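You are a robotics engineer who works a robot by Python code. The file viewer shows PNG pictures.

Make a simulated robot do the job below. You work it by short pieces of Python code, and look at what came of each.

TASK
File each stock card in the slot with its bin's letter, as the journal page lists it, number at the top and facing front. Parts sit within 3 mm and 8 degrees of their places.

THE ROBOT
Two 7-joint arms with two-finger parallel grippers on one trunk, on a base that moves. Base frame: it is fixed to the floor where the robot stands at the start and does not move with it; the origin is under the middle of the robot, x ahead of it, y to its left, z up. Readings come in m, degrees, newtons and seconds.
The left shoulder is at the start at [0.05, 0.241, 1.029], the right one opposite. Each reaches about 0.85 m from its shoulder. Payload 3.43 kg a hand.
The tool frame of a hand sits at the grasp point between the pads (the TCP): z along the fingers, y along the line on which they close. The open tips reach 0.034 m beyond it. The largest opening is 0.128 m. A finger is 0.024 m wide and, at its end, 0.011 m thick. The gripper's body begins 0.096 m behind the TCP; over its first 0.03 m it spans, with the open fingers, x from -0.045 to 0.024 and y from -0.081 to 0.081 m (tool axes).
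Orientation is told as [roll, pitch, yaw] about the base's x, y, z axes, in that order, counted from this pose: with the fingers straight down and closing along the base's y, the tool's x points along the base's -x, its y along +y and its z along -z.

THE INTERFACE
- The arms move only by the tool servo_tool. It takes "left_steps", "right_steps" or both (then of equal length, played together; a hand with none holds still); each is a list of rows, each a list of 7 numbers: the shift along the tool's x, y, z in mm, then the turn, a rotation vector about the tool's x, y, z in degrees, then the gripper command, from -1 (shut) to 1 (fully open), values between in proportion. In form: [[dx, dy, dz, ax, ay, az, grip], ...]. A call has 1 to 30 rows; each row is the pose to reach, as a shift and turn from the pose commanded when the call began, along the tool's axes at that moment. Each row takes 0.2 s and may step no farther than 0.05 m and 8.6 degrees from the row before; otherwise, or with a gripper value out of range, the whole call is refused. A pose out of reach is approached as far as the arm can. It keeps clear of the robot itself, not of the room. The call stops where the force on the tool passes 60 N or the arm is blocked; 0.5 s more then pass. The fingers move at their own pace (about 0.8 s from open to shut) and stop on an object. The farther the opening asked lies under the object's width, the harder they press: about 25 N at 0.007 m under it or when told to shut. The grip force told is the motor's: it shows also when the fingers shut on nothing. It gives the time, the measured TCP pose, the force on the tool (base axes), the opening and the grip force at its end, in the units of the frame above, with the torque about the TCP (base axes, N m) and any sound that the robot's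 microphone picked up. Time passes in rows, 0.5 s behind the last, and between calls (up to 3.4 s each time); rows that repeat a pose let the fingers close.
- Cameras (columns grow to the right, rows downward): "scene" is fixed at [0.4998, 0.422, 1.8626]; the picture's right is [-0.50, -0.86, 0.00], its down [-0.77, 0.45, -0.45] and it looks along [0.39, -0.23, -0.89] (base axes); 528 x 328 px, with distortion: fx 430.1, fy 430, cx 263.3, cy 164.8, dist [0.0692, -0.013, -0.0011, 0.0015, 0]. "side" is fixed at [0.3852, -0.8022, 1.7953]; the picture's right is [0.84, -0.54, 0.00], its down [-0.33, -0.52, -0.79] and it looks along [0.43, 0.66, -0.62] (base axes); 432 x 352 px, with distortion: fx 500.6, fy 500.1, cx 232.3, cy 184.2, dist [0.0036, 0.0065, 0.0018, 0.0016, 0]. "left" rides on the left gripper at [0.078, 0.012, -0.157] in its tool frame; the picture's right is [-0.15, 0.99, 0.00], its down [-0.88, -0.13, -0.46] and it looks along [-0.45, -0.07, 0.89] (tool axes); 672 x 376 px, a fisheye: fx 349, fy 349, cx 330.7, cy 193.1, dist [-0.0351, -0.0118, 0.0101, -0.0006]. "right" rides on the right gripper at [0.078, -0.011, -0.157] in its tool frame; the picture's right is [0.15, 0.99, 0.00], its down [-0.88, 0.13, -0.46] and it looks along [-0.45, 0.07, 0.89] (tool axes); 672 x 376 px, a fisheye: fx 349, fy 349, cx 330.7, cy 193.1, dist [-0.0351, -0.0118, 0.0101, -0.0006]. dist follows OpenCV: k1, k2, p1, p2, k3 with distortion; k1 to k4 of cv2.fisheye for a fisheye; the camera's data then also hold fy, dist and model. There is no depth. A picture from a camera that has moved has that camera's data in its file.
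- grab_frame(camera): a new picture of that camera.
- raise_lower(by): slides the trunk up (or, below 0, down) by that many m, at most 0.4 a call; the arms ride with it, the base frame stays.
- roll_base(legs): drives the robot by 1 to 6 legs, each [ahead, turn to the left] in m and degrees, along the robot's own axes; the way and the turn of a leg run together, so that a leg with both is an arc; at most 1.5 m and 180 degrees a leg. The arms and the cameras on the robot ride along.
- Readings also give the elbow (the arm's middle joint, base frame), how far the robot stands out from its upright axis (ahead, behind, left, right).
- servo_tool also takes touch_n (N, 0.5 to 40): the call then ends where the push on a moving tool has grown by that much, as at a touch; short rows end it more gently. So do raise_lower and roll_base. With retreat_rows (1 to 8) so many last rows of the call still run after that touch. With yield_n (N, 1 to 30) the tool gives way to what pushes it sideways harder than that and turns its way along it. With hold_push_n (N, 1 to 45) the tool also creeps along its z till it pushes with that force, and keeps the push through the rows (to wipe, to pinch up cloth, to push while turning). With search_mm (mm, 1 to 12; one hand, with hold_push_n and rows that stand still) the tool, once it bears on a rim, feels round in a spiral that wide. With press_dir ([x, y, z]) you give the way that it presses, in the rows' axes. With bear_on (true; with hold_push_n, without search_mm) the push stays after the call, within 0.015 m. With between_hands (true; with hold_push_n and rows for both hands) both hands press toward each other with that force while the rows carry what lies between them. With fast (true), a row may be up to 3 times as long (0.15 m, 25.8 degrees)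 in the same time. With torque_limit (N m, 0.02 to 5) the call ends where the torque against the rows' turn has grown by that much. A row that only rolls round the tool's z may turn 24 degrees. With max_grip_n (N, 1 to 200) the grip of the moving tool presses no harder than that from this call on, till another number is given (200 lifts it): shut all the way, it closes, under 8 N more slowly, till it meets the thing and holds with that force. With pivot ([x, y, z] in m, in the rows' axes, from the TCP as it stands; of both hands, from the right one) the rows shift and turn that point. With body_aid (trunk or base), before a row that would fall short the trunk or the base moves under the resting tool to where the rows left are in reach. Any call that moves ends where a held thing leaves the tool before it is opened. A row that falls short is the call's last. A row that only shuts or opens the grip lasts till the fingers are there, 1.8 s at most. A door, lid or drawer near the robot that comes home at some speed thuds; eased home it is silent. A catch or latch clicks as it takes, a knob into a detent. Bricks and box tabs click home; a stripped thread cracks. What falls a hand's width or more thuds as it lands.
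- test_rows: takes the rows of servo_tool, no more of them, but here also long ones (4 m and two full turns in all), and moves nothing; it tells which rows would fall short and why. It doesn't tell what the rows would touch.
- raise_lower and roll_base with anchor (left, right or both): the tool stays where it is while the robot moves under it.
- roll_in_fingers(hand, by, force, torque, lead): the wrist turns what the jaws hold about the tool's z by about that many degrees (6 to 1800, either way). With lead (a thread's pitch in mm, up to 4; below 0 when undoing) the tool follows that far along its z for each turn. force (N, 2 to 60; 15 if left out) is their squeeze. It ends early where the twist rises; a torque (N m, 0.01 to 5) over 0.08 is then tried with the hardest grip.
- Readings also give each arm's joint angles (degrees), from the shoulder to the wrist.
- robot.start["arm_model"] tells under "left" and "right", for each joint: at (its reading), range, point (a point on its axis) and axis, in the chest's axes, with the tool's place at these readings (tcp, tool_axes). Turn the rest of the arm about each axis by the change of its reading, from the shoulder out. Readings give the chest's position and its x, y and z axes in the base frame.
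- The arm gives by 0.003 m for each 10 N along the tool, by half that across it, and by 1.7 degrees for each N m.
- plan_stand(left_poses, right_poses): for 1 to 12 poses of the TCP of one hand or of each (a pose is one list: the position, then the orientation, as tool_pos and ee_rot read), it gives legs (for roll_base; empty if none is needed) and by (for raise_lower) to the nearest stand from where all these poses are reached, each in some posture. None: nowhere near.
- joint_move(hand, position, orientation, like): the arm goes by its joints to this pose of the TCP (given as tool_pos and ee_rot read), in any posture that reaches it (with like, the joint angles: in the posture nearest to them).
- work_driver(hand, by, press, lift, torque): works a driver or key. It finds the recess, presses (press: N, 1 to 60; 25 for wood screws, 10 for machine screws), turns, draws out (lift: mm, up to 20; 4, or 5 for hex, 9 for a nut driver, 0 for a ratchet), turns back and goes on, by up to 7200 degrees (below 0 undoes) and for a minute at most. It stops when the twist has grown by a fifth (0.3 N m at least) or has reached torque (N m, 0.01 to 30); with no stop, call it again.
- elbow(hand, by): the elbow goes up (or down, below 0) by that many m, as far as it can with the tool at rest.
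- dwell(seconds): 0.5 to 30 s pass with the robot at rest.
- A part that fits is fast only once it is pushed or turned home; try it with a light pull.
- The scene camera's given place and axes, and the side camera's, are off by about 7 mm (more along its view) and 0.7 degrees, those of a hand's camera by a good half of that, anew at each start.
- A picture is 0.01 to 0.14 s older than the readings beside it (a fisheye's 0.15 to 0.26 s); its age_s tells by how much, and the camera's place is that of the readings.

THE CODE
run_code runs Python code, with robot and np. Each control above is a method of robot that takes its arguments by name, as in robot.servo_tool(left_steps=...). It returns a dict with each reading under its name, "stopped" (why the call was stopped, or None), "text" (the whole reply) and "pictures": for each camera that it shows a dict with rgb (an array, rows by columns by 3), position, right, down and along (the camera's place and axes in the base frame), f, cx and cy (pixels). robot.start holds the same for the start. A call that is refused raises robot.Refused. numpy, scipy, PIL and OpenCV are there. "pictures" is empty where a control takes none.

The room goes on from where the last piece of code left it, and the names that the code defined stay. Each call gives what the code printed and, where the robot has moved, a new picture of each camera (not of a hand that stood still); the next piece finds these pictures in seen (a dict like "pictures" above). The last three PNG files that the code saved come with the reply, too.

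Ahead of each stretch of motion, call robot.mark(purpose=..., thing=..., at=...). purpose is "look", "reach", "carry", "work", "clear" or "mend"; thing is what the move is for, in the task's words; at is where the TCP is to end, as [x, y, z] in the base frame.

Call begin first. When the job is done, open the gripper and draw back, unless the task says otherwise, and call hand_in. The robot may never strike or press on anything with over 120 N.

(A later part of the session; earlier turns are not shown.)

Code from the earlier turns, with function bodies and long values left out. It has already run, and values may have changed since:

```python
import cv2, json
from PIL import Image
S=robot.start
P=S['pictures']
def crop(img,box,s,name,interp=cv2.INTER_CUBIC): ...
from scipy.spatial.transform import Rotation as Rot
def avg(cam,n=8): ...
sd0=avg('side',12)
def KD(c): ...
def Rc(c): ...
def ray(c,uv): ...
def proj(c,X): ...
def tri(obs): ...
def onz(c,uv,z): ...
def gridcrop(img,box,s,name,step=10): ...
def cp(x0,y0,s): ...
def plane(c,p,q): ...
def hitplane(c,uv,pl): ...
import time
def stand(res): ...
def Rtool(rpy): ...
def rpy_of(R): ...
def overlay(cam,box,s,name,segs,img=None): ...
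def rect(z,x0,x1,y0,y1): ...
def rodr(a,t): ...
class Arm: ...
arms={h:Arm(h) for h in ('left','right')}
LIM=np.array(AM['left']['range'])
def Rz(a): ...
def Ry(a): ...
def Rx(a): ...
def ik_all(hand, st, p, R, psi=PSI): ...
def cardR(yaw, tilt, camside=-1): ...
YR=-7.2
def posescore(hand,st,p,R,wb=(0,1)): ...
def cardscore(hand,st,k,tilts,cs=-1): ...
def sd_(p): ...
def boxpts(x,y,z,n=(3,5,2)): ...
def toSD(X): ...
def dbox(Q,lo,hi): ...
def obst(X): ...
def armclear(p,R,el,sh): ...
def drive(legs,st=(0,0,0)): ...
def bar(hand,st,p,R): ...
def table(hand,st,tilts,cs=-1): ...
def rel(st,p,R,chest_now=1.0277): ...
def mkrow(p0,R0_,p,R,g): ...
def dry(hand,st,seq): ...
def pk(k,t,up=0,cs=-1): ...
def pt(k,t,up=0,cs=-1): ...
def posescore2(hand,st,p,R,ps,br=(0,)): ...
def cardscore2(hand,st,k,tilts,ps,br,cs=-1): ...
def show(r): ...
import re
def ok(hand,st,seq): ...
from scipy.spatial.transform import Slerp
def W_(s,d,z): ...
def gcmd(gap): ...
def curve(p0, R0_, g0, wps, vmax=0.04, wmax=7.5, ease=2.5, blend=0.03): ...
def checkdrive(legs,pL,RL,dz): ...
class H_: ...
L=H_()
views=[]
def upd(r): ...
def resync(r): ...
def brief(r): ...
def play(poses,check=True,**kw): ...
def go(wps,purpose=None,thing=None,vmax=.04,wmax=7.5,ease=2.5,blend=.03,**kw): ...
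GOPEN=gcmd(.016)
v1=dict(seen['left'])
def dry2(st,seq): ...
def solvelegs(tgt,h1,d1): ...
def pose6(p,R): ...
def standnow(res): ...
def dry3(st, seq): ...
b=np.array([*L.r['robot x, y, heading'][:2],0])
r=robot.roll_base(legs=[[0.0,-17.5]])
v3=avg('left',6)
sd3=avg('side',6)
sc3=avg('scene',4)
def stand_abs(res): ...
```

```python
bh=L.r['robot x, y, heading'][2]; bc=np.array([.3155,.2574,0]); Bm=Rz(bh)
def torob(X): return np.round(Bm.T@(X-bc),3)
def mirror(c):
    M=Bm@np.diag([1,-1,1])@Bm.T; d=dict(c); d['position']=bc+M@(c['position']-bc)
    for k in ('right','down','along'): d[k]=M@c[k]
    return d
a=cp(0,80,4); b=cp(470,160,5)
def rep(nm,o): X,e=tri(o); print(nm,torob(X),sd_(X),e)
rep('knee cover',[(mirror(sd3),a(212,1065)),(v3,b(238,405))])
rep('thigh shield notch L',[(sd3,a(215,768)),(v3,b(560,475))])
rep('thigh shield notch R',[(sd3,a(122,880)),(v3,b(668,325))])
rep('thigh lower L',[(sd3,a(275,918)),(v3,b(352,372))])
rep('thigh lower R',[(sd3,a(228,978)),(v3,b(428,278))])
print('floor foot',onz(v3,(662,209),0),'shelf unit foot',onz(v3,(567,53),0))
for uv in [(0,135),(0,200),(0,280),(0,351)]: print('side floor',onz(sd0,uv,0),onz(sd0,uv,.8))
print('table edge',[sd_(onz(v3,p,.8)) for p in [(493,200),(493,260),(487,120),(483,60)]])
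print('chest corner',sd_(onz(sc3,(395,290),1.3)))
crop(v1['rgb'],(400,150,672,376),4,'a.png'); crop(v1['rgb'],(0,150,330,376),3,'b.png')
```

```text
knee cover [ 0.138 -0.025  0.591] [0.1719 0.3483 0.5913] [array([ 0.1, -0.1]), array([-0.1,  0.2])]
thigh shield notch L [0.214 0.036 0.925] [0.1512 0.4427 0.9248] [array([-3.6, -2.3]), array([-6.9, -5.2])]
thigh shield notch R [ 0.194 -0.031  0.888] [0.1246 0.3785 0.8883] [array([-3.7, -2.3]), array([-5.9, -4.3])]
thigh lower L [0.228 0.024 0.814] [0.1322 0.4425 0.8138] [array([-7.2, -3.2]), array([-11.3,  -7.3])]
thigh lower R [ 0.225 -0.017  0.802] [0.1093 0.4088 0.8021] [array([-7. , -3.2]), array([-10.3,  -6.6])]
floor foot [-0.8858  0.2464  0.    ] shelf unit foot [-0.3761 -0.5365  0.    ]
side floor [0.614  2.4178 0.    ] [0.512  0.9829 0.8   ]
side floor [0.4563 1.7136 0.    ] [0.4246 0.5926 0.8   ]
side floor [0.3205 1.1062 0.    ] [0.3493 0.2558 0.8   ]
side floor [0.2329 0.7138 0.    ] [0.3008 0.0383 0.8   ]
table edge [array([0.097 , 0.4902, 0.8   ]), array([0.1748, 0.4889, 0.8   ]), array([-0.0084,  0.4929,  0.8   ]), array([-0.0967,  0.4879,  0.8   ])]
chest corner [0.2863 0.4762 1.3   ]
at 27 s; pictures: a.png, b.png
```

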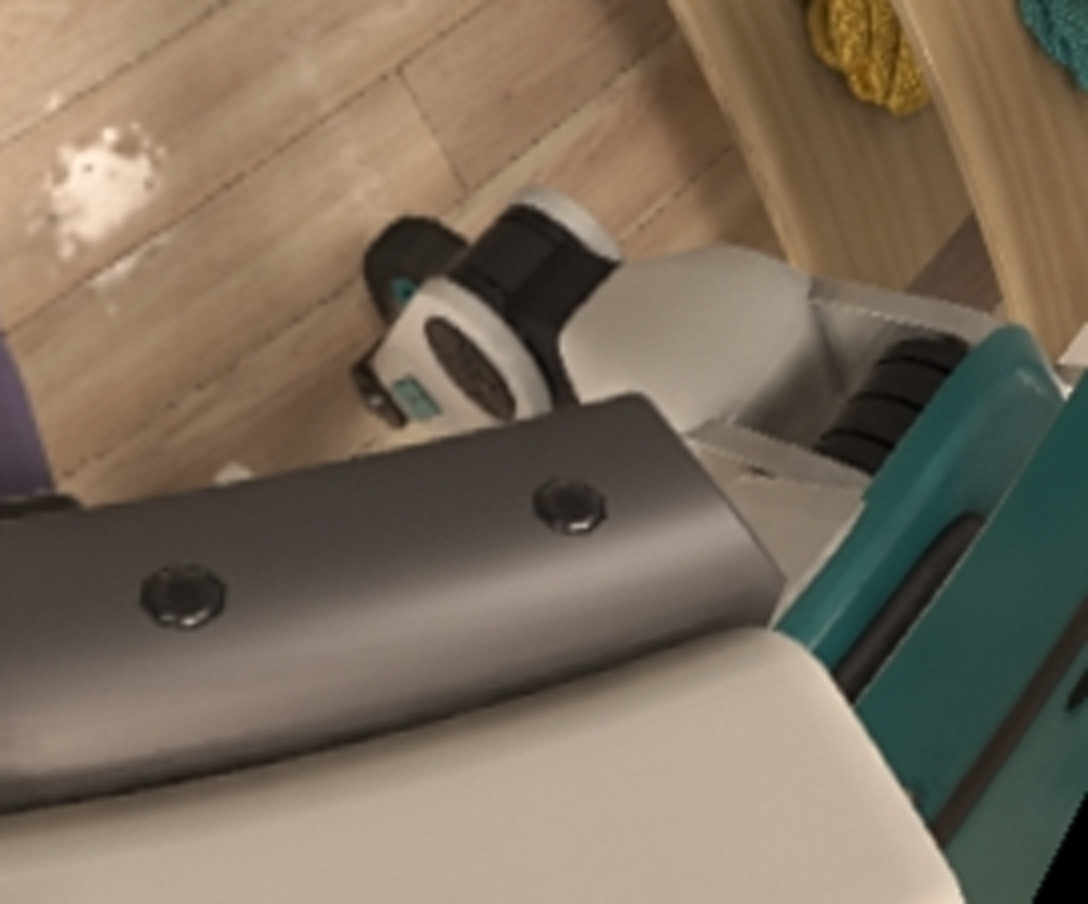

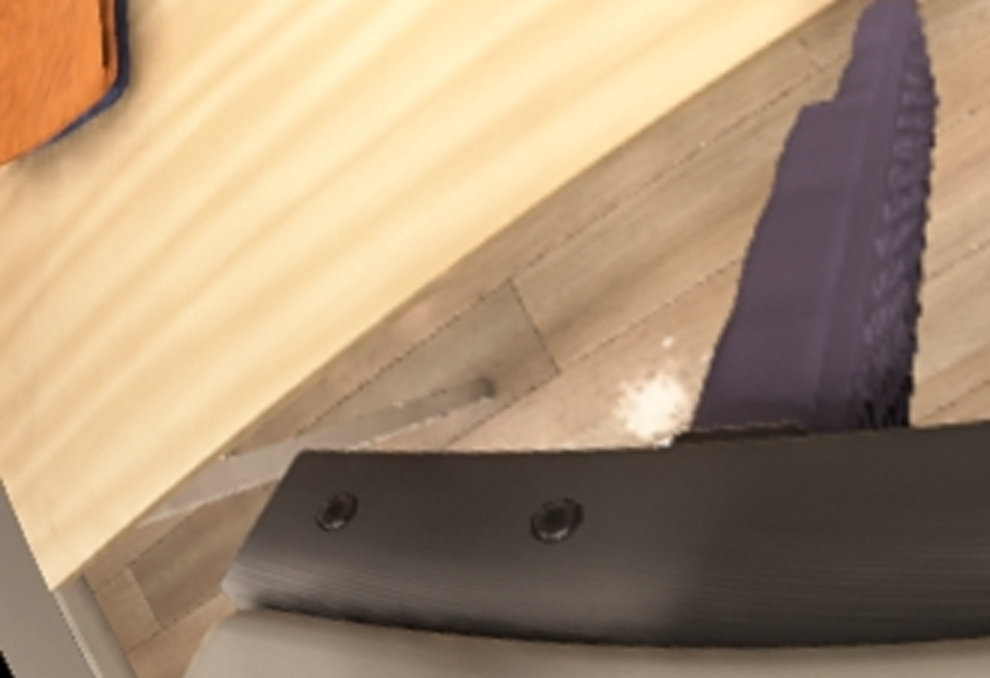

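```python
def onrob(c,uv,y=0): n=Bm[:,1]; X=hitplane(c,uv,(n,n@bc+y)); return torob(X),sd_(X)
print('knee centre',onrob(v3,b(305,320)),onrob(sd3,a(262,1022)))
for y in (.04,.06,.08): print('cover',y,onrob(v3,b(238,405),y),onrob(sd3,a(212,1065),-y))
print('hip',onrob(v3,b(770,460)),onrob(sd3,a(120,690)))
print('teal R',onrob(v3,b(920,380),-.12),onrob(v3,b(920,380),-.06))
print('shank patch',onrob(v3,b(165,445),.05),'black',onrob(v3,b(170,260)),onrob(v3,b(128,458),.05))
print('tri knee',tri([(v3,b(305,320)),(sd3,a(262,1022))]))
print(v3['position'],torob(v3['position']))
crop(sd3['rgb'],(0,220,120,352),8,'a.png')
crop(seen['right']['rgb'],(200,0,560,140),3,'b.png')
```

```text
knee centre (array([0.211, 0.   , 0.767]), array([0.1306, 0.4133, 0.7666])) (array([0.239, 0.   , 0.733]), array([0.1086, 0.4311, 0.7333]))
cover 0.04 (array([0.216, 0.04 , 0.789]), array([0.1519, 0.4475, 0.7891])) (array([ 0.237, -0.04 ,  0.74 ]), array([0.0856, 0.3982, 0.7397]))
cover 0.06 (array([0.24, 0.06, 0.85]), array([0.1459, 0.4781, 0.8499])) (array([ 0.267, -0.06 ,  0.786]), array([0.0492, 0.4019, 0.7858]))
cover 0.08 (array([0.264, 0.08 , 0.911]), array([0.1398, 0.5087, 0.9107])) (array([ 0.298, -0.08 ,  0.832]), array([0.0128, 0.4056, 0.832 ]))
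hip (array([ 0.18 , -0.   ,  0.957]), array([0.1545, 0.394 , 0.9568])) (array([ 0.216, -0.   ,  1.016]), array([0.1271, 0.4162, 1.0155]))
teal R (array([ 0.087, -0.12 ,  0.878]), array([0.1519, 0.2419, 0.8779])) (array([ 0.146, -0.06 ,  0.947]), array([0.1433, 0.326 , 0.9468]))
shank patch (array([0.204, 0.05 , 0.738]), array([0.1679, 0.4475, 0.7382])) black (array([ 0.234, -0.   ,  0.696]), array([0.113 , 0.4275, 0.6957])) (array([0.191, 0.05 , 0.691]), array([0.1773, 0.4399, 0.6908]))
tri knee (array([0.4284, 0.0688, 0.7372]), [array([-10.2,  -6.2]), array([-7.4, -2.9])])
[0.6759 0.0238 1.2267] [0.388 0.184 1.227]
at 27 s; pictures: a.png, b.png
```

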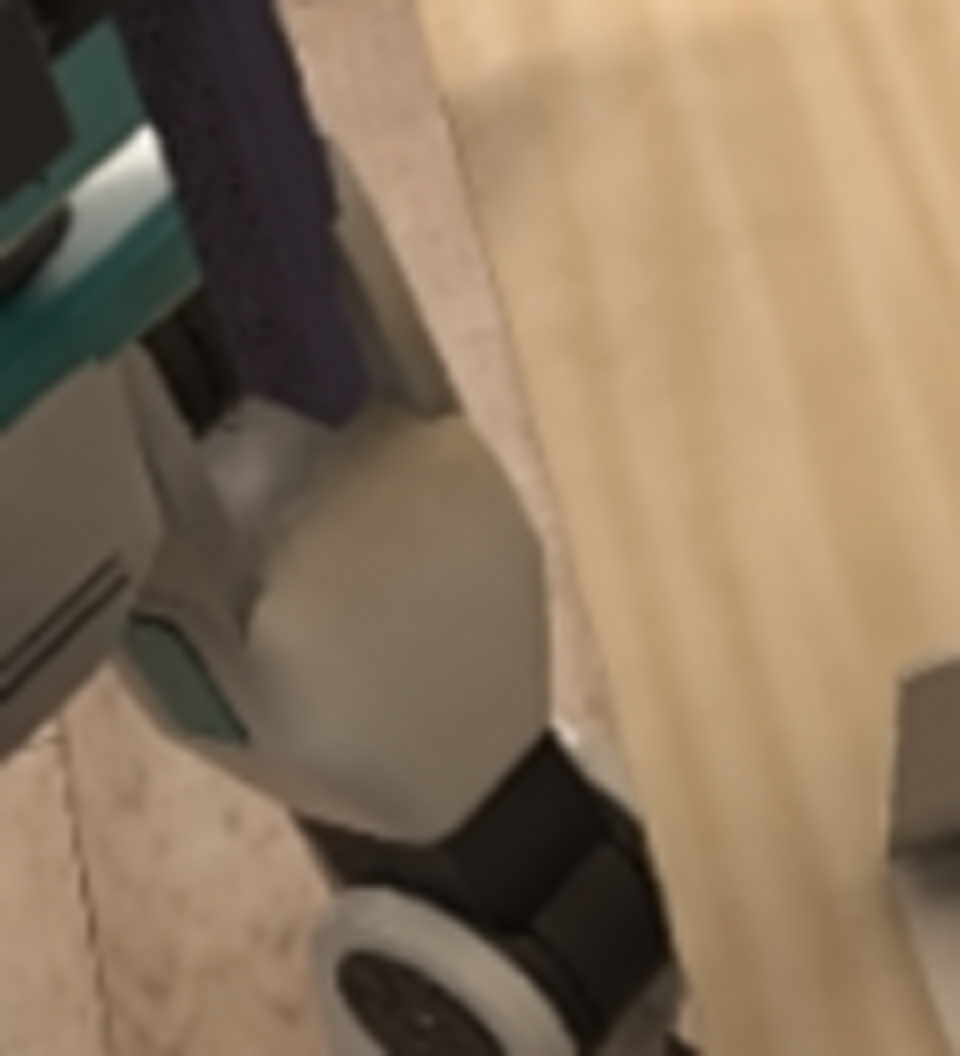

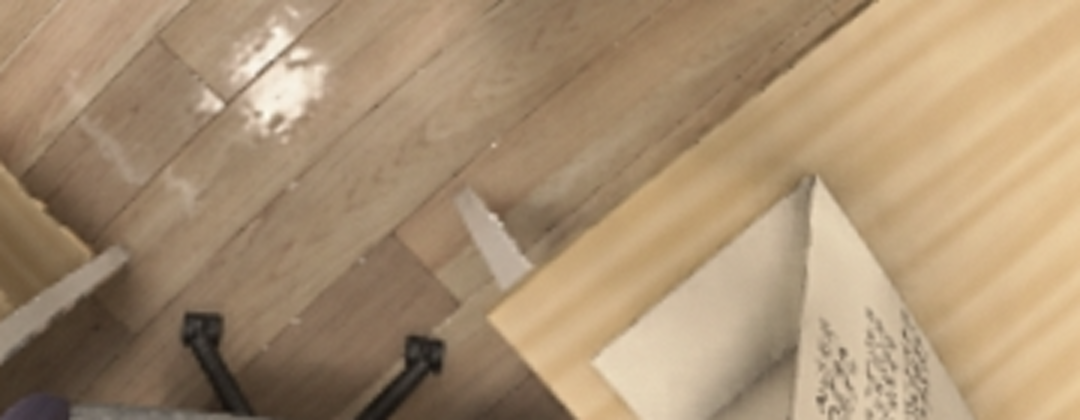

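```python
TT={'806':(20,35),'783':(35,45,55),'436':(40,50,60),'799':(50,60),'463':(30,45),'793':(40,50,60),'755':(50,60)}
t0=time.time()
for h in (-66,-74,-82,-90):
  for s in (.22,.26,.30,.34):
    b_=W_(s,.262,0); st=(b_[0],b_[1],h,1.2135)
    D=(ik_all('left',st,*pk('799',55),np.array([0.])) or {'D':9})['D']
    if D>.606 or D<.565: print(h,s,'D',round(D,3)); continue
    print(h,s,'D',round(D,3),{k:[(t,dry3(st,[(W_(.14,.85,1.02),cardR(YR,30)),pk(k,t,.06),pk(k,t),pk(k,t,.06),pt(k,t,.07),pt(k,t),pt(k,t,.06),pk('795',40,.06)])) for t in ts] for k,ts in TT.items()},round(time.time()-t0))
```

```text
-66 0.22 D 0.603 {'806': [(20, 'ok'), (35, 'ok')], '783': [(35, 'ok'), (45, 'ok'), (55, 'ok')], '436': [(40, 'ok'), (50, 'ok'), (60, 'ok')], '799': [(50, 'ok'), (60, 'ok')], '463': [(30, 'ok'), (45, 'ok')], '793': [(40, 'ok'), (50, 'ok'), (60, 'ok')], '755': [(50, 'ok'), (60, 'ok')]} 5
-66 0.26 D 9
-66 0.3 D 9
-66 0.34 D 9
-74 0.22 D 0.586 {'806': [(20, 'ok'), (35, 'ok')], '783': [(35, 'ok'), (45, 'ok'), (55, 'ok')], '436': [(40, 'ok'), (50, 'ok'), (60, 'ok')], '799': [(50, 'ok'), (60, 'ok')], '463': [(30, 'ok'), (45, 'ok')], '793': [(40, 'ok'), (50, 'ok'), (60, 'ok')], '755': [(50, 'ok'), (60, 'ok')]} 10
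-74 0.26 D 0.596 {'806': [(20, 'ok'), (35, 'ok')], '783': [(35, 'ok'), (45, 'ok'), (55, 'ok')], '436': [(40, 'ok'), (50, 'ok'), (60, 'ok')], '799': [(50, 'ok'), (60, 'ok')], '463': [(30, 'ok'), (45, 'ok')], '793': [(40, 'ok'), (50, 'ok'), (60, 'ok')], '755': [(50, 'ok'), (60, 'ok')]} 15
-74 0.3 D 0.609
-74 0.34 D 9
-82 0.22 D 0.575 {'806': [(20, 'ok'), (35, 'ok')], '783': [(35, 'ok'), (45, 'r5:j23:0.018'), (55, 'r5:j23:0.036')], '436': [(40, 'ok'), (50, 'ok'), (60, 'ok')], '799': [(50, 'ok'), (60, 'ok')], '463': [(30, 'ok'), (45, 'ok')], '793': [(40, 'ok'), (50, 'ok'), (60, 'r5:j6:0.017')], '755': [(50, 'ok'), (60, 'ok')]} 23
-82 0.26 D 0.583 {'806': [(20, 'ok'), (35, 'ok')], '783': [(35, 'ok'), (45, 'ok'), (55, 'ok')], '436': [(40, 'ok'), (50, 'ok'), (60, 'ok')], '799': [(50, 'ok'), (60, 'ok')], '463': [(30, 'ok'), (45, 'ok')], '793': [(40, 'ok'), (50, 'ok'), (60, 'ok')], '755': [(50, 'ok'), (60, 'ok')]} 30
-82 0.3 D 0.594 {'806': [(20, 'ok'), (35, 'ok')], '783': [(35, 'ok'), (45, 'ok'), (55, 'ok')], '436': [(40, 'ok'), (50, 'ok'), (60, 'ok')], '799': [(50, 'ok'), (60, 'ok')], '463': [(30, 'ok'), (45, 'ok')], '793': [(40, 'ok'), (50, 'ok'), (60, 'ok')], '755': [(50, 'ok'), (60, 'ok')]} 37
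-82 0.34 D 0.607
-90 0.22 D 0.571 {'806': [(20, 'r1:j4:0.401'), (35, 'r1:j4:0.401')], '783': [(35, 'r1:j4:0.401'), (45, 'r1:j4:0.401'), (55, 'r1:j4:0.401')], '436': [(40, 'r1:j4:0.401'), (50, 'r1:j4:0.401'), (60, 'r1:j4:0.401')], '799': [(50, 'r1:j4:0.401'), (60, 'r1:j4:0.401')], '463': [(30, 'r1:j4:0.401'), (45, 'r1:j4:0.401')], '793': [(40, 'r1:j4:0.401'), (50, 'r1:j4:0.401'), (60, 'r1:j4:0.401')], '755': [(50, 'r1:j4:0.401'), (60, 'r1:j4:0.401')]} 52
-90 0.26 D 0.576 {'806': [(20, 'r1:j4:0.363'), (35, 'r1:j4:0.363')], '783': [(35, 'r1:j4:0.363'), (45, 'r1:j4:0.363'), (55, 'r1:j4:0.363')], '436': [(40, 'r1:j4:0.363'), (50, 'r1:j4:0.363'), (60, 'r1:j4:0.363')], '799': [(50, 'r1:j4:0.363'), (60, 'r1:j4:0.363')], '463': [(30, 'r1:j4:0.363'), (45, 'r1:j4:0.363')], '793': [(40, 'r1:j4:0.363'), (50, 'r1:j4:0.363'), (60, 'r1:j4:0.363')], '755': [(50, 'r1:j4:0.363'), (60, 'r1:j4:0.363')]} 68
-90 0.3 D 0.585 {'806': [(20, 'r1:j4:0.289'), (35, 'r1:j4:0.289')], '783': [(35, 'r1:j4:0.289'), (45, 'r1:j4:0.289'), (55, 'r1:j4:0.289')], '436': [(40, 'r1:j4:0.289'), (50, 'r1:j4:0.289'), (60, 'r1:j4:0.289')], '799': [(50, 'r1:j4:0.289'), (60, 'r1:j4:0.289')], '463': [(30, 'r1:j4:0.289'), (45, 'r1:j4:0.289')], '793': [(40, 'r1:j4:0.289'), (50, 'r1:j4:0.289'), (60, 'r1:j4:0.289')], '755': [(50, 'r1:j4:0.289'), (60, 'r1:j4:0.289')]} 78
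-90 0.34 D 0.596 {'806': [(20, 'ok'), (35, 'ok')], '783': [(35, 'ok'), (45, 'ok'), (55, 'ok')], '436': [(40, 'ok'), (50, 'ok'), (60, 'ok')], '799': [(50, 'ok'), (60, 'ok')], '463': [(30, 'ok'), (45, 'ok')], '793': [(40, 'ok'), (50, 'ok'), (60, 'ok')], '755': [(50, 'ok'), (60, 'ok')]} 88
at 27 s; pictures: scene, side
```

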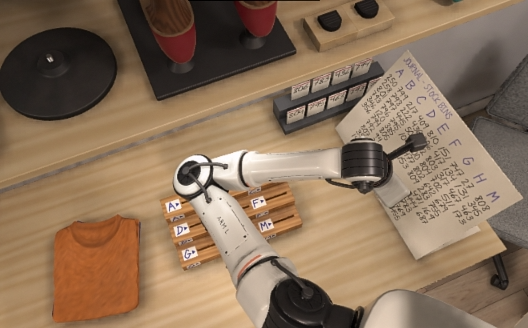

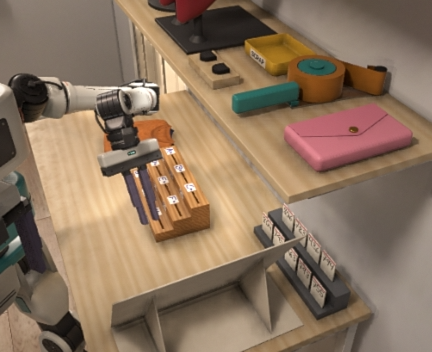

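```python
robot.mark(purpose='mend',thing='room between trunk and table',at=[float(v) for v in L.p-0.052*Bm[:,0]])
r=robot.roll_base(legs=[[-0.052,0.0]]); resync(r); brief(r); print(r['robot x, y, heading'],sd_(r['chest position']))
if not r['stopped']:
    r=go([(W_(.19,.86,1.01),cardR(YR,25),GOPEN)],'reach','stock card 806')
```

```text
t 28.0 stop None | sdz [0.1389 0.6473 1.0512] rot [0.0, 30.1, 90.1] F [0.1, -0.3, 0.0] gap 0.016 0.1 | q [53.9, 58.4, -39.2, 137.9, -107.6, 91.8, 35.4] elbow [0.4924 0.7614 1.1242] chest z 1.2145
    ['stops so far: 2']
[0.2889, 0.3046, -58.3] [0.3362 0.2479 1.2145]
t 30.0 stop None | sdz [0.1905 0.8604 1.0095] rot [0.1, 24.9, 82.9] F [-0.1, -0.5, 0.5] gap 0.016 0.0 | q [45.7, 71.3, -34.1, 99.9, -93.1, 81.2, -17.6] elbow [0.5613 0.7502 1.1494] chest z 1.2145
    ["left joints allow a turn about the tool's z of: [150.0, -190.0]", 'stops so far: 2']
at 30 s; pictures: scene, right, left, side
```

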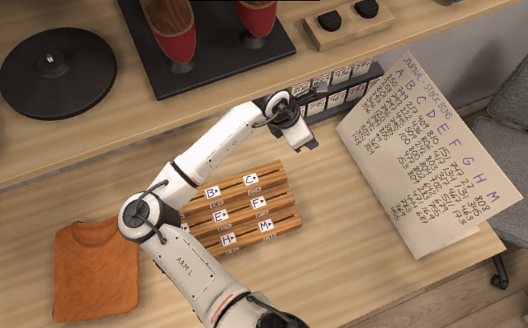

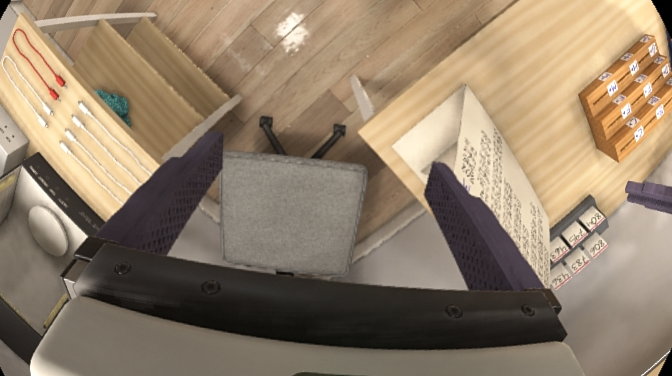

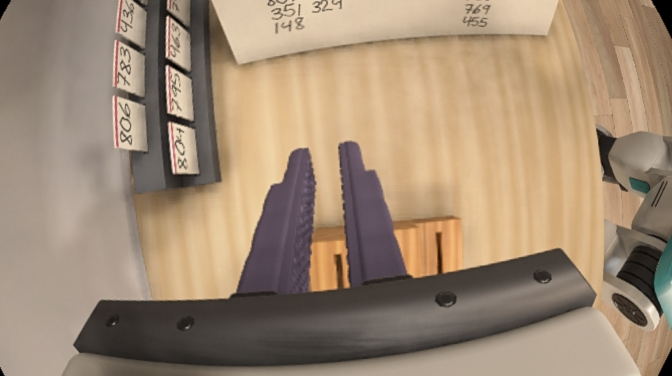

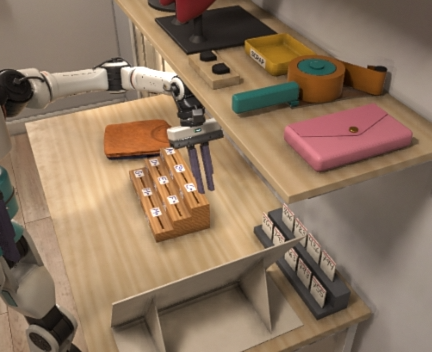

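```python
v4=avg('left',6); views.append(v4); sd4=avg('side',4); sc4=avg('scene',4); p4=(L.p.copy(),L.R.copy())
robot.mark(purpose='reach',thing='stock card 806',at=[float(v) for v in L.p])
r=robot.roll_base(legs=[[0.0,-25.0],[0.055,0.0]],anchor='left'); resync(r); brief(r); print(r['robot x, y, heading'],sd_(r['chest position']))
```

```text
t 34.5 stop stopped in leg 1: the robot was blocked (the scanner: something stands in an arm's way); the commanded pose is now the measured one | sdz [0.193  0.8598 1.0089] rot [0.0, 25.0, 83.1] F [0.2, 0.8, 0.5] gap 0.016 0.1 | q [33.7, 105.4, -42.8, 108.3, -70.3, 55.1, -23.3] elbow [0.5651 0.7444 1.2802] chest z 1.2145
    ['stops so far: 3', "stopped in leg 1: the robot was blocked (the scanner: something stands in an arm's way); the commanded pose is now the measured one"]
[0.2872, 0.3017, -70.0] [0.336  0.248  1.2145]
at 34 s; pictures: scene, right, left, side
```

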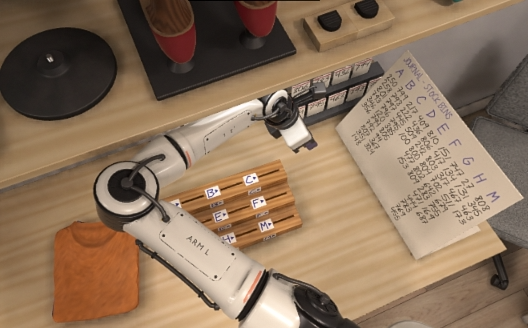

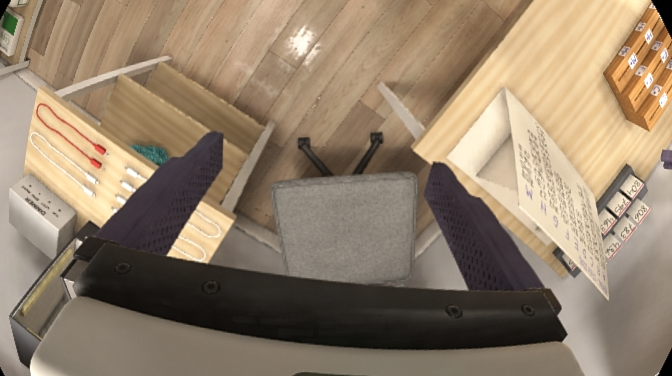

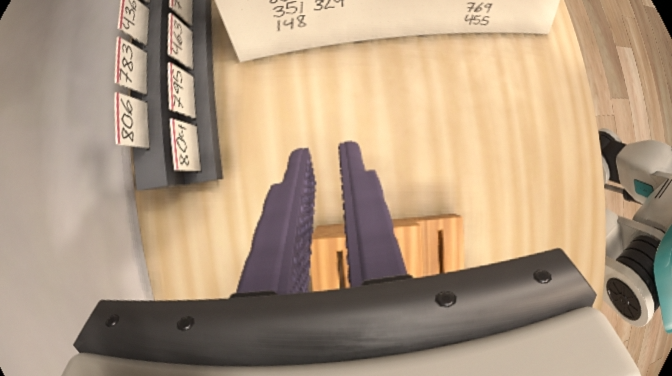

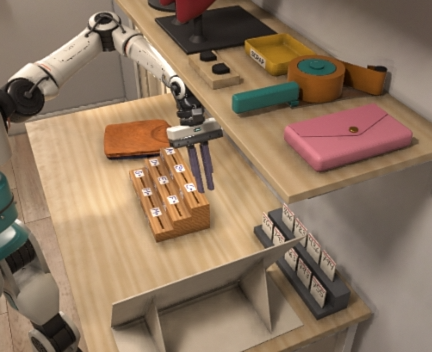

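```python
A_=arms['left']
def jac(q):
    p,R,pts,axs=A_.fk(q); return p,R,np.vstack([np.cross(axs,p-pts).T,axs.T]),pts
def simik(q0,poses,gain=0,qref=None,sub=4,wts=np.ones(7)):
    q=np.radians(np.array(q0,float)); out=[]
    p_,R_,_,_=jac(q)
    for p1,R1 in poses:
        sl=Slerp([0,1],Rot.from_matrix([R_,R1]))
        for j in range(1,sub+1):
            pt_=p_+(p1-p_)*j/sub; Rt=sl([j/sub])[0].as_matrix()
            for it in range(2):
                p,R,J,pts=jac(q); e=np.r_[pt_-p,Rot.from_matrix(Rt@R.T).as_rotvec()]
                Ji=np.diag(wts)@J.T@np.linalg.inv(J@np.diag(wts)@J.T+1e-6*np.eye(6)); dq=Ji@e
                if gain and it==0: dq+=(np.eye(7)-Ji@J)@(gain*(np.radians(qref)-q))
                q=q+dq
        p_,R_=p1,R1; out.append(np.degrees(q))
    return np.array(out)
def fkq(q): p,R,_,_=A_.fk(np.radians(q)); return p,R
def lin(qa,qb,n):
    (pa,Ra),(pb,Rb)=fkq(qa),fkq(qb); sl=Slerp([0,1],Rot.from_matrix([Ra,Rb])); return [(pa+(pb-pa)*t,sl([t])[0].as_matrix()) for t in np.linspace(0,1,n+1)[1:]]
data=[([131.3,23.3,-89.5,74,-55.8,115.1,-121.2],[130.6,64.8,-124.9,138,-97.4,56.4,43.2],21),
([53.9,58.4,-39.2,137.9,-107.6,91.8,35.4],[45.7,71.3,-34.1,99.9,-93.1,81.2,-17.6],8),
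([45.7,71.3,-34.1,99.9,-93.1,81.2,-17.6],[33.7,105.4,-42.8,108.3,-70.3,55.1,-23.3],15)]
for qa,qb,n in data:
    print('real',qb)
    print('  minnorm',simik(qa,lin(qa,qb,n))[-1].round(0))
    for nm,qr in (('start',data[0][0]),('mid',LIM.mean(1)),('call',qa)):
        for g in (.01,.05): print('  ',nm,g,simik(qa,lin(qa,qb,n),g,qr)[-1].round(0))
```

```text
real [130.6, 64.8, -124.9, 138, -97.4, 56.4, 43.2]
  minnorm [ 126.   66. -119.  138.  -98.   59.   43.]
   start 0.01 [ 123.   67. -116.  138.  -98.   60.   43.]
   start 0.05 [ 115.   68. -108.  138.  -99.   63.   42.]
   mid 0.01 [  88.   68.  -78.  138. -102.   74.   40.]
   mid 0.05 [  66.   64.  -54.  138. -105.   83.   38.]
   call 0.01 [ 123.   67. -116.  138.  -98.   60.   43.]
   call 0.05 [ 115.   68. -108.  138.  -99.   63.   42.]
real [45.7, 71.3, -34.1, 99.9, -93.1, 81.2, -17.6]
  minnorm [ 46.  71. -34. 100. -93.  81. -18.]
   start 0.01 [ 57.  75. -49. 100. -89.  76. -18.]
   start 0.05 [ 89.  78. -87. 100. -82.  68. -18.]
   mid 0.01 [ 48.  72. -38. 100. -92.  80. -18.]
   mid 0.05 [ 51.  74. -42. 100. -91.  78. -18.]
   call 0.01 [ 46.  71. -34. 100. -93.  81. -18.]
   call 0.05 [ 46.  71. -34. 100. -93.  81. -18.]
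real [33.7, 105.4, -42.8, 108.3, -70.3, 55.1, -23.3]
  minnorm [ 35. 105. -43. 108. -71.  55. -23.]
   start 0.01 [ 68. 100. -69. 108. -78.  64. -20.]
   start 0.05 [ 109.  100. -104.  108.  -84.   71.  -19.]
   mid 0.01 [ 32. 106. -41. 108. -70.  54. -24.]
   mid 0.05 [ 21. 110. -35. 108. -64.  49. -26.]
   call 0.01 [ 37. 104. -45. 108. -72.  56. -23.]
   call 0.05 [ 43. 103. -49. 108. -73.  58. -22.]
at 34 s; pictures: none, as the robot has not moved
```

```python
def tochest(st,p,R): B=Rz(st[2]); return B.T@(p-[st[0],st[1],st[3]]),B.T@R
def elbow_of(st,q):
    _,_,pts,_=A_.fk(np.radians(q)); return Rz(st[2])@pts[3]+[st[0],st[1],st[3]]
def simik2(q0,poses,sub=3):
    # least-motion solver with joints held at their ends
    q=np.radians(np.array(q0,float)); out=[];errs=[]; lo,hi=np.radians(LIM.T); p_,R_,_,_=jac(q)
    for p1,R1 in poses:
        rv=Rot.from_matrix(R1@R_.T).as_rotvec()
        for j in range(1,sub+1):
            pt_=p_+(p1-p_)*j/sub; Rt=Rot.from_rotvec(rv*j/sub).as_matrix()@R_
            for it in range(2):
                p,R,J,pts=jac(q); e=np.r_[pt_-p,Rot.from_matrix(Rt@R.T).as_rotvec()]; w=np.ones(7)
                for _ in range(3):
                    Jw=J*w; dq=Jw.T@np.linalg.solve(Jw@Jw.T+1e-5*np.eye(6),e); bad=((q+dq<lo)|(q+dq>hi))&(w>0)
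                    if not bad.any(): break
                    w[bad]=0
                q=np.clip(q+dq,lo,hi)
        p_,R_=p1,R1; out.append(np.degrees(q)); errs.append(np.linalg.norm(A_.fk(q)[0]-p1))
    return np.array(out),np.array(errs)
stn=(*W_(.336,.248,0)[:2],-70.,1.2145); stf=(*W_(.2825,.2606,0)[:2],-84.,1.2145)
ps=np.array([-30.,-45,-60]); rr=ik_all('left',stn,L.p,L.R,ps)
for i in range(3):
    q0=rr['q'][0,i]; print(ps[i],q0.round(0),sd_(rr['el'][i]))
    tr=drive([[0,-14],[.055,0]],stn[:3]); qs,e=simik2(q0,[tochest((*t,1.2145),L.p,L.R) for t in tr[1::4]])
    q=qs[-1]; print('   ->',q.round(0),sd_(elbow_of(stf,q)))
    cur=(L.p,L.R)
    for k,t in (('806',20),('783',35),('436',40),('799',50),('809',25),('795',30),('463',35),('793',45),('755',55)):
        s=''
        for nm,seq in (('pick',[pk(k,t,.05),pk(k,t)]),('put',[pk(k,t,.06),pt(k,t,.07),pt(k,t)]),('up',[pt(k,t,.06)])):
            poses=curve(*cur,0,[(*x,0) for x in seq],ease=0); cur=seq[-1]
            qs,e=simik2(q,[tochest(stf,p,R) for p,R,g in poses],2); q=qs[-1]; els=np.array([elbow_of(stf,x) for x in qs])
            if nm!='up': s+=f"{nm} {q.round(0).astype(int)} el {sd_(els[-1]).round(2)} z {els[:,2].min():.2f}..{els[:,2].max():.2f} err {e.max():.3f} | "
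        print('     ',k,s)
```

```text
-30.0 [-12.  67.  33. 108. -98.  92. -19.] [0.5401 0.7394 1.1011]
   -> [ -30.   42.   76.  117. -104.  113.  -32.] [0.44   0.6991 1.0228]
      806 pick [-11  72  30  56 -98  83 -55] el [0.36 0.8  1.13] z 1.03..1.14 err 0.000 | put [ -52   12   94  115 -101  109  -69] el [0.54 0.53 1.03] z 1.03..1.14 err 0.000 | 
      783 pick [-10  72  24  54 -82  70 -60] el [0.36 0.8  1.12] z 1.05..1.13 err 0.000 | put [-55   2 102  92 -90 111 -98] el [0.54 0.48 1.04] z 1.04..1.14 err 0.000 | 
      436 pick [ 11  69   6  48 -83  67 -61] el [0.32 0.8  1.11] z 1.03..1.13 err 0.000 | put [-58  13 102  80 -84 111 -98] el [0.56 0.53 1.06] z 1.05..1.14 err 0.000 | 
      799 pick [ 25  62   1  39 -82  64 -69] el [0.27 0.79 1.09] z 1.04..1.11 err 0.000 | put [-53  20  98  83 -76 106 -85] el [0.54 0.57 1.05] z 1.05..1.12 err 0.000 | 
      809 pick [-41  62  50  72 -91  73 -54] el [0.43 0.76 1.11] z 1.06..1.11 err 0.000 | put [-56  16  82 123 -96  95 -54] el [0.55 0.55 1.05] z 1.05..1.12 err 0.000 | 
      795 pick [-31  65  38  69 -88  68 -52] el [0.4  0.78 1.1 ] z 1.07..1.11 err 0.000 | put [-52  24  88 111 -92 100 -57] el [0.53 0.6  1.04] z 1.04..1.12 err 0.000 | 
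      463 pick [-16  68  22  65 -84  62 -52] el [0.37 0.79 1.1 ] z 1.06..1.12 err 0.000 | put [-56   0  80 125 -91  89 -67] el [0.54 0.47 1.04] z 1.04..1.12 err 0.000 | 
      793 pick [  1  59  18  60 -89  61 -58] el [0.33 0.77 1.06] z 1.04..1.08 err 0.000 | put [ -62   24  102   64  -79  112 -100] el [0.56 0.59 1.09] z 1.05..1.11 err 0.000 | 
      755 pick [ 14  52  15  50 -88  58 -68] el [0.28 0.76 1.04] z 1.03..1.10 err 0.000 | put [-56  -1  89  93 -69 101 -97] el [0.54 0.46 1.04] z 1.02..1.06 err 0.000 | 
-45.0 [   1.   57.   30.  108. -107.  104.  -22.] [0.5039 0.7299 1.0523]
   -> [ -28.   42.   76.  117. -105.  115.  -32.] [0.4345 0.6991 1.0187]
      806 pick [  -9   71   30   56 -101   84  -55] el [0.35 0.8  1.12] z 1.03..1.13 err 0.000 | put [ -52   12   94  115 -101  109  -69] el [0.54 0.53 1.03] z 1.03..1.14 err 0.000 | 
      783 pick [-12  73  23  54 -80  69 -61] el [0.36 0.8  1.13] z 1.05..1.14 err 0.000 | put [-55   2 102  92 -90 111 -98] el [0.54 0.48 1.04] z 1.04..1.14 err 0.000 | 
      436 pick [ 11  69   7  48 -83  67 -61] el [0.32 0.8  1.11] z 1.03..1.13 err 0.000 | put [-58  13 102  80 -84 111 -98] el [0.56 0.53 1.06] z 1.05..1.14 err 0.000 | 
      799 pick [ 25  62   2  39 -82  64 -69] el [0.27 0.79 1.09] z 1.04..1.11 err 0.000 | put [-53  20  98  83 -76 107 -85] el [0.54 0.57 1.05] z 1.05..1.12 err 0.000 | 
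      809 pick [-40  62  50  72 -92  74 -54] el [0.43 0.76 1.11] z 1.06..1.11 err 0.000 | put [-56  16  82 123 -96  95 -54] el [0.55 0.55 1.05] z 1.05..1.11 err 0.000 | 
      795 pick [-30  65  38  69 -88  68 -52] el [0.4  0.78 1.1 ] z 1.07..1.11 err 0.000 | put [-51  24  88 111 -92 100 -57] el [0.53 0.6  1.04] z 1.04..1.11 err 0.000 | 
      463 pick [-15  68  22  65 -85  62 -52] el [0.37 0.79 1.1 ] z 1.06..1.11 err 0.000 | put [-55   0  80 125 -91  90 -67] el [0.54 0.47 1.04] z 1.04..1.12 err 0.000 | 
      793 pick [  1  59  18  60 -89  61 -58] el [0.33 0.77 1.06] z 1.03..1.08 err 0.000 | put [ -62   24  102   64  -79  112 -100] el [0.56 0.59 1.09] z 1.05..1.11 err 0.000 | 
      755 pick [ 14  52  16  50 -89  59 -68] el [0.28 0.76 1.04] z 1.03..1.10 err 0.000 | put [-56  -1  89  93 -70 101 -97] el [0.54 0.46 1.04] z 1.02..1.06 err 0.000 | 
-60.0 [  11.   46.   32.  108. -117.  115.  -27.] [0.4569 0.717  1.0149]
   -> [ -28.   42.   76.  117. -105.  115.  -32.] [0.4348 0.6991 1.0189]
      806 pick [  -9   71   30   56 -101   84  -55] el [0.35 0.8  1.12] z 1.03..1.13 err 0.000 | put [ -52   12   94  115 -101  109  -69] el [0.54 0.53 1.03] z 1.03..1.14 err 0.000 | 
      783 pick [-12  73  23  54 -80  69 -61] el [0.36 0.8  1.13] z 1.05..1.14 err 0.000 | put [-55   2 102  92 -90 111 -98] el [0.54 0.48 1.04] z 1.04..1.14 err 0.000 | 
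      436 pick [ 11  69   7  48 -83  67 -61] el [0.32 0.8  1.11] z 1.03..1.13 err 0.000 | put [-58  13 102  80 -84 111 -98] el [0.56 0.53 1.06] z 1.05..1.14 err 0.000 | 
      799 pick [ 25  62   2  39 -82  64 -69] el [0.27 0.79 1.09] z 1.04..1.11 err 0.000 | put [-53  20  98  83 -76 107 -85] el [0.54 0.57 1.04] z 1.04..1.12 err 0.000 | 
      809 pick [-40  62  50  72 -92  74 -54] el [0.43 0.76 1.11] z 1.06..1.11 err 0.000 | put [-56  16  82 123 -96  95 -54] el [0.55 0.55 1.05] z 1.05..1.11 err 0.000 | 
      795 pick [-30  65  38  69 -89  68 -52] el [0.4  0.78 1.1 ] z 1.07..1.11 err 0.000 | put [-51  24  88 111 -92 100 -57] el [0.53 0.6  1.04] z 1.04..1.11 err 0.000 | 
      463 pick [-15  68  22  65 -85  62 -52] el [0.37 0.79 1.1 ] z 1.06..1.11 err 0.000 | put [-55   0  80 125 -91  90 -67] el [0.54 0.47 1.04] z 1.04..1.12 err 0.000 | 
      793 pick [  1  59  18  60 -89  61 -58] el [0.33 0.77 1.06] z 1.03..1.08 err 0.000 | put [ -62   24  102   64  -79  112 -100] el [0.56 0.59 1.09] z 1.05..1.11 err 0.000 | 
      755 pick [ 15  52  16  50 -89  59 -68] el [0.28 0.76 1.04] z 1.03..1.10 err 0.000 | put [-56  -1  89  93 -70 101 -97] el [0.54 0.46 1.04] z 1.02..1.06 err 0.000 |
at 34 s; pictures: none, as the robot has not moved
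```

```python
qn=L.r['left_joint angles']
def simgo(st,q0,cur,wps,show=True):
    poses=curve(*cur,0,wps); qs,e=simik2(q0,[tochest(st,p,R) for p,R,g in poses],3); els=np.array([elbow_of(st,x) for x in qs])
    sh=np.array([st[0],st[1],st[3]])+Rz(st[2])@[.05,.2412,0]
    cl=[armclear(p,R,el,sh) for (p,R,g),el in zip(poses,els)]
    if show: print(qs[-1].round(0),'el',sd_(els[-1]),'z',els[:,2].min().round(3),els[:,2].max().round(3),'err',e.max().round(4),{k:min(c[k] for c in cl) for k in cl[0] if min(c[k] for c in cl)[0]<.06})
    return qs,els
print(armclear(L.p,L.R,np.array(L.r['left_elbow']),np.array([stn[0],stn[1],stn[3]])+Rz(-70)@[.05,.2412,0]))
for tgt,t in (((.15,.93,.98),25),((.14,.95,.97),30),((.13,.92,.97),30),((.12,.90,.96),30),((.15,.98,.98),30),((.16,.90,.95),25)):
    print(tgt,t,end=' '); qs,els=simgo(stn,qn,(L.cp,L.cR),[(W_(*tgt),cardR(YR,t),0)])
    tr=drive([[0,-14],[.055,0]],stn[:3]); q2,e=simik2(qs[-1],[tochest((*t_,1.2145),W_(*tgt),cardR(YR,t)) for t_ in tr[1::4]]); print('      after base',q2[-1].round(0),sd_(elbow_of(stf,q2[-1])))
```

```text
{'shelf': (-0.001, 'fore'), 'wall': (0.204, 'hand'), 'page': (0.302, 'hand'), 'table': (0.271, 'hand'), 'org': (0.12, 'hand')}
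(0.15, 0.93, 0.98) 25 [ 35.  84. -34.  87. -83.  69. -29.] el [0.508  0.7762 1.1889] z 1.189 1.275 err 0.0 {'shelf': (0.001, 'fore')}
      after base [ 41. 122. -73.  99. -45.  44. -52.] [0.4405 0.7521 1.3301]
(0.14, 0.95, 0.97) 30 [ 36.  83. -37.  82. -79.  63. -36.] el [0.5038 0.7771 1.183 ] z 1.183 1.276 err 0.0 {'shelf': (0.001, 'fore')}
      after base [ 40. 119. -75.  93. -36.  41. -63.] [0.4324 0.7617 1.319 ]
(0.13, 0.92, 0.97) 30 [ 34.  85. -37.  89. -80.  60. -29.] el [0.5109 0.7752 1.1907] z 1.191 1.274 err 0.0 {'shelf': (0.002, 'fore')}
      after base [ 41. 121. -75. 101. -41.  37. -56.] [0.44   0.755  1.3244]
(0.12, 0.9, 0.96) 30 [ 33.  85. -38.  93. -83.  58. -25.] el [0.5104 0.7752 1.1884] z 1.188 1.274 err 0.0 {'shelf': (0.002, 'fore')}
      after base [ 41. 121. -75. 105. -44.  33. -51.] [0.4378 0.756  1.3253]
(0.15, 0.98, 0.98) 30 [ 39.  80. -35.  73. -80.  69. -41.] el [0.4921 0.7799 1.1742] z 1.174 1.276 err 0.0 {'shelf': (0.001, 'fore')}
      after base [ 39. 117. -74.  85. -32.  46. -67.] [0.4254 0.7673 1.3146]
(0.16, 0.9, 0.95) 25 [ 31.  90. -40.  95. -80.  58. -26.] el [0.5264 0.7699 1.2121] z 1.212 1.276 err 0.0 {'shelf': (0.002, 'fore')}
      after base [ 41. 123. -79. 106. -47.  36. -51.] [0.4463 0.7471 1.3329]
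at 34 s; pictures: none, as the robot has not moved
```

```python
v5=avg('left',4); views.append(v5)
wps=[(W_(.18,.868,.98),cardR(YR,27),GOPEN),(W_(.14,.95,.97),cardR(YR,30),GOPEN)]
simgo(stn,qn,(L.cp,L.cR),wps)
r=go(wps,'reach','stock card 806')
if r and not r['stopped'] and r['left_joint angles'][1]<88:
    robot.mark(purpose='mend',thing='elbow under the shelf',at=[float(v) for v in L.p])
    r=robot.elbow(hand='left',by=-0.12); upd(r); brief(r)
    tr=drive([[0,-14],[.055,0]],stn[:3]); q2,e=simik2(r['left_joint angles'],[tochest((*t_,1.2145),L.cp,L.cR) for t_ in tr[1::4]]); print('after base',q2[-1].round(0),sd_(elbow_of(stf,q2[-1])))
```

```text
[ 37.  83. -38.  82. -79.  63. -36.] el [0.5038 0.7772 1.184 ] z 1.184 1.277 err 0.0 {'shelf': (0.002, 'fore')}
t 36.0 stop None | sdz [0.1396 0.952  0.9683] rot [0.4, 29.9, 82.6] F [0.1, 0.1, -0.4] gap 0.016 0.0 | q [36.4, 82.5, -36.9, 81.0, -78.4, 64.0, -36.2] elbow [0.5036 0.7768 1.181 ] chest z 1.2145
    ["left joints allow a turn about the tool's z of: [130.0, -200.0]", 'stops so far: 3']
t 37.7 stop None | sdz [0.1413 0.951  0.9679] rot [0.3, 30.0, 82.6] F [0.1, -0.1, 0.0] gap 0.016 0.1 | q [19.3, 57.8, 10.8, 81.2, -108.6, 89.9, -37.7] elbow [0.4558 0.7538 1.0669] chest z 1.2133
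    ['stops so far: 3']
after base [ -19.   49.   63.   93. -111.  101.  -44.] [0.3962 0.7325 1.0299]
at 38 s; pictures: scene, left, side
```

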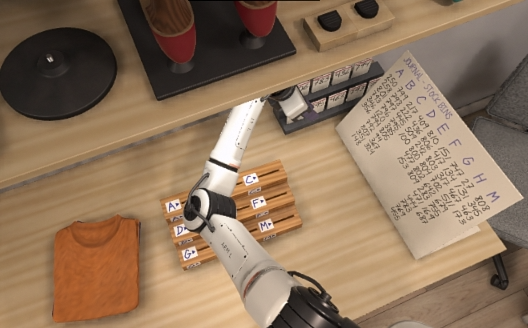

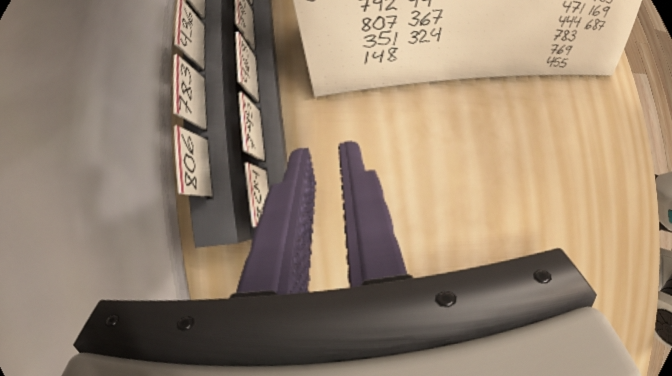

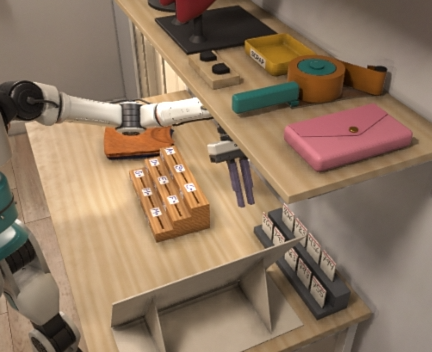

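```python
v6=avg('left',6); views.append(v6); sd6=avg('side',4); p6=(L.p.copy(),L.R.copy())
robot.mark(purpose='reach',thing='stock card 806',at=[float(v) for v in L.p])
r=robot.roll_base(legs=[[0.0,-14.0],[0.055,0.0]],anchor='left'); resync(r); brief(r); print(r['robot x, y, heading'],sd_(r['chest position']))
```

```text
t 41.6 stop None | sdz [0.1401 0.9496 0.9684] rot [-0.1, 29.9, 82.4] F [0.1, -0.2, 0.0] gap 0.016 0.1 | q [-19.9, 47.7, 64.9, 93.8, -110.3, 102.0, -45.2] elbow [0.4028 0.7317 1.029 ] chest z 1.2142
    ['stops so far: 3']
[0.2934, 0.2473, -83.9] [0.2823 0.2618 1.2142]
at 42 s; pictures: scene, right, side
```

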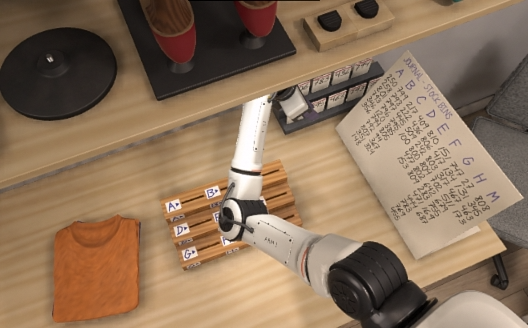

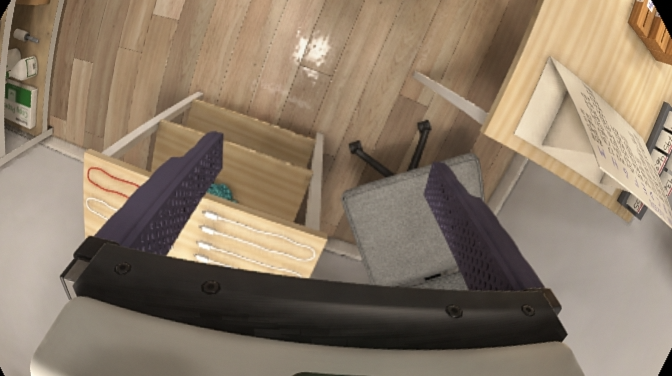

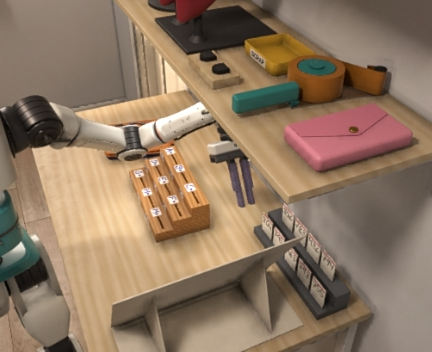

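```python
v7=avg('left',8); views.append(v7); p7=(L.p.copy(),L.R.copy())
for v,(p,R) in ((v4,p4),(v6,p6),(v7,p7),(P['left'],(np.array(S['left_tool_pos']),Rtool(S['left_ee_rot'])))):
    print(R.T@(v['position']-p),(Rc(v)@R).round(4).tolist())
def gam(im,g=.6): return (255*(im/255.)**g).astype(np.uint8)
def tiles(items,name,half=12,s=12,cols=5):
    # items: (img,(u,v),label); shows windows about each guess, with pixel ticks
    ts=[]
    for im,uv,lab in items:
        u,v=int(round(uv[0])),int(round(uv[1])); pad=np.pad(im,((half+40,half+40),(half+40,half+40),(0,0)))
        c=cv2.resize(np.ascontiguousarray(pad[v+40:v+40+2*half+1,u+40:u+40+2*half+1]),None,fx=s,fy=s,interpolation=cv2.INTER_CUBIC)
        X,Y=(uv[0]-u+half+.5)*s,(uv[1]-v+half+.5)*s
        for dx,dy in ((1,0),(-1,0),(0,1),(0,-1)): cv2.line(c,(int(X+dx*5),int(Y+dy*5)),(int(X+dx*14),int(Y+dy*14)),(0,255,0),1)
        cv2.putText(c,f'{lab} {uv[0]:.1f},{uv[1]:.1f}',(4,14),0,.45,(0,255,0),1); c[-1]=0;c[:,-1]=0; ts.append(c)
    while len(ts)%cols: ts.append(np.zeros_like(ts[0]))
    Image.fromarray(np.vstack([np.hstack(ts[i:i+cols]) for i in range(0,len(ts),cols)])).save(name)
crop(gam(v7['rgb']),(260,130,400,240),9,'a.png')
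o=gam(P['left']['rgb'])
c1=cv2.resize(o[150:240,170:250],None,fx=9,fy=9,interpolation=cv2.INTER_CUBIC); c2=cv2.resize(o[115:205,420:500],None,fx=9,fy=9,interpolation=cv2.INTER_CUBIC)
Image.fromarray(np.hstack([c1,c2])).save('b.png')
crop(v7['rgb'],(160,0,340,260),5,'c.png')
```

```text
[ 0.0779  0.0113 -0.1569] [[-0.1461, 0.9893, -0.0005], [-0.8811, -0.1304, -0.4546], [-0.4499, -0.066, 0.8907]]
[ 0.0777  0.0113 -0.1572] [[-0.1452, 0.9895, 0.0014], [-0.8813, -0.1286, -0.4548], [-0.4497, -0.0672, 0.8906]]
[ 0.0772  0.0097 -0.1579] [[-0.1455, 0.9893, 0.0001], [-0.8805, -0.1295, -0.4559], [-0.4512, -0.0664, 0.89]]
[ 0.0769  0.0112 -0.1556] [[-0.1479, 0.989, -0.0032], [-0.8795, -0.133, -0.4568], [-0.4522, -0.0648, 0.8895]]
at 42 s; pictures: a.png, b.png, c.png
```

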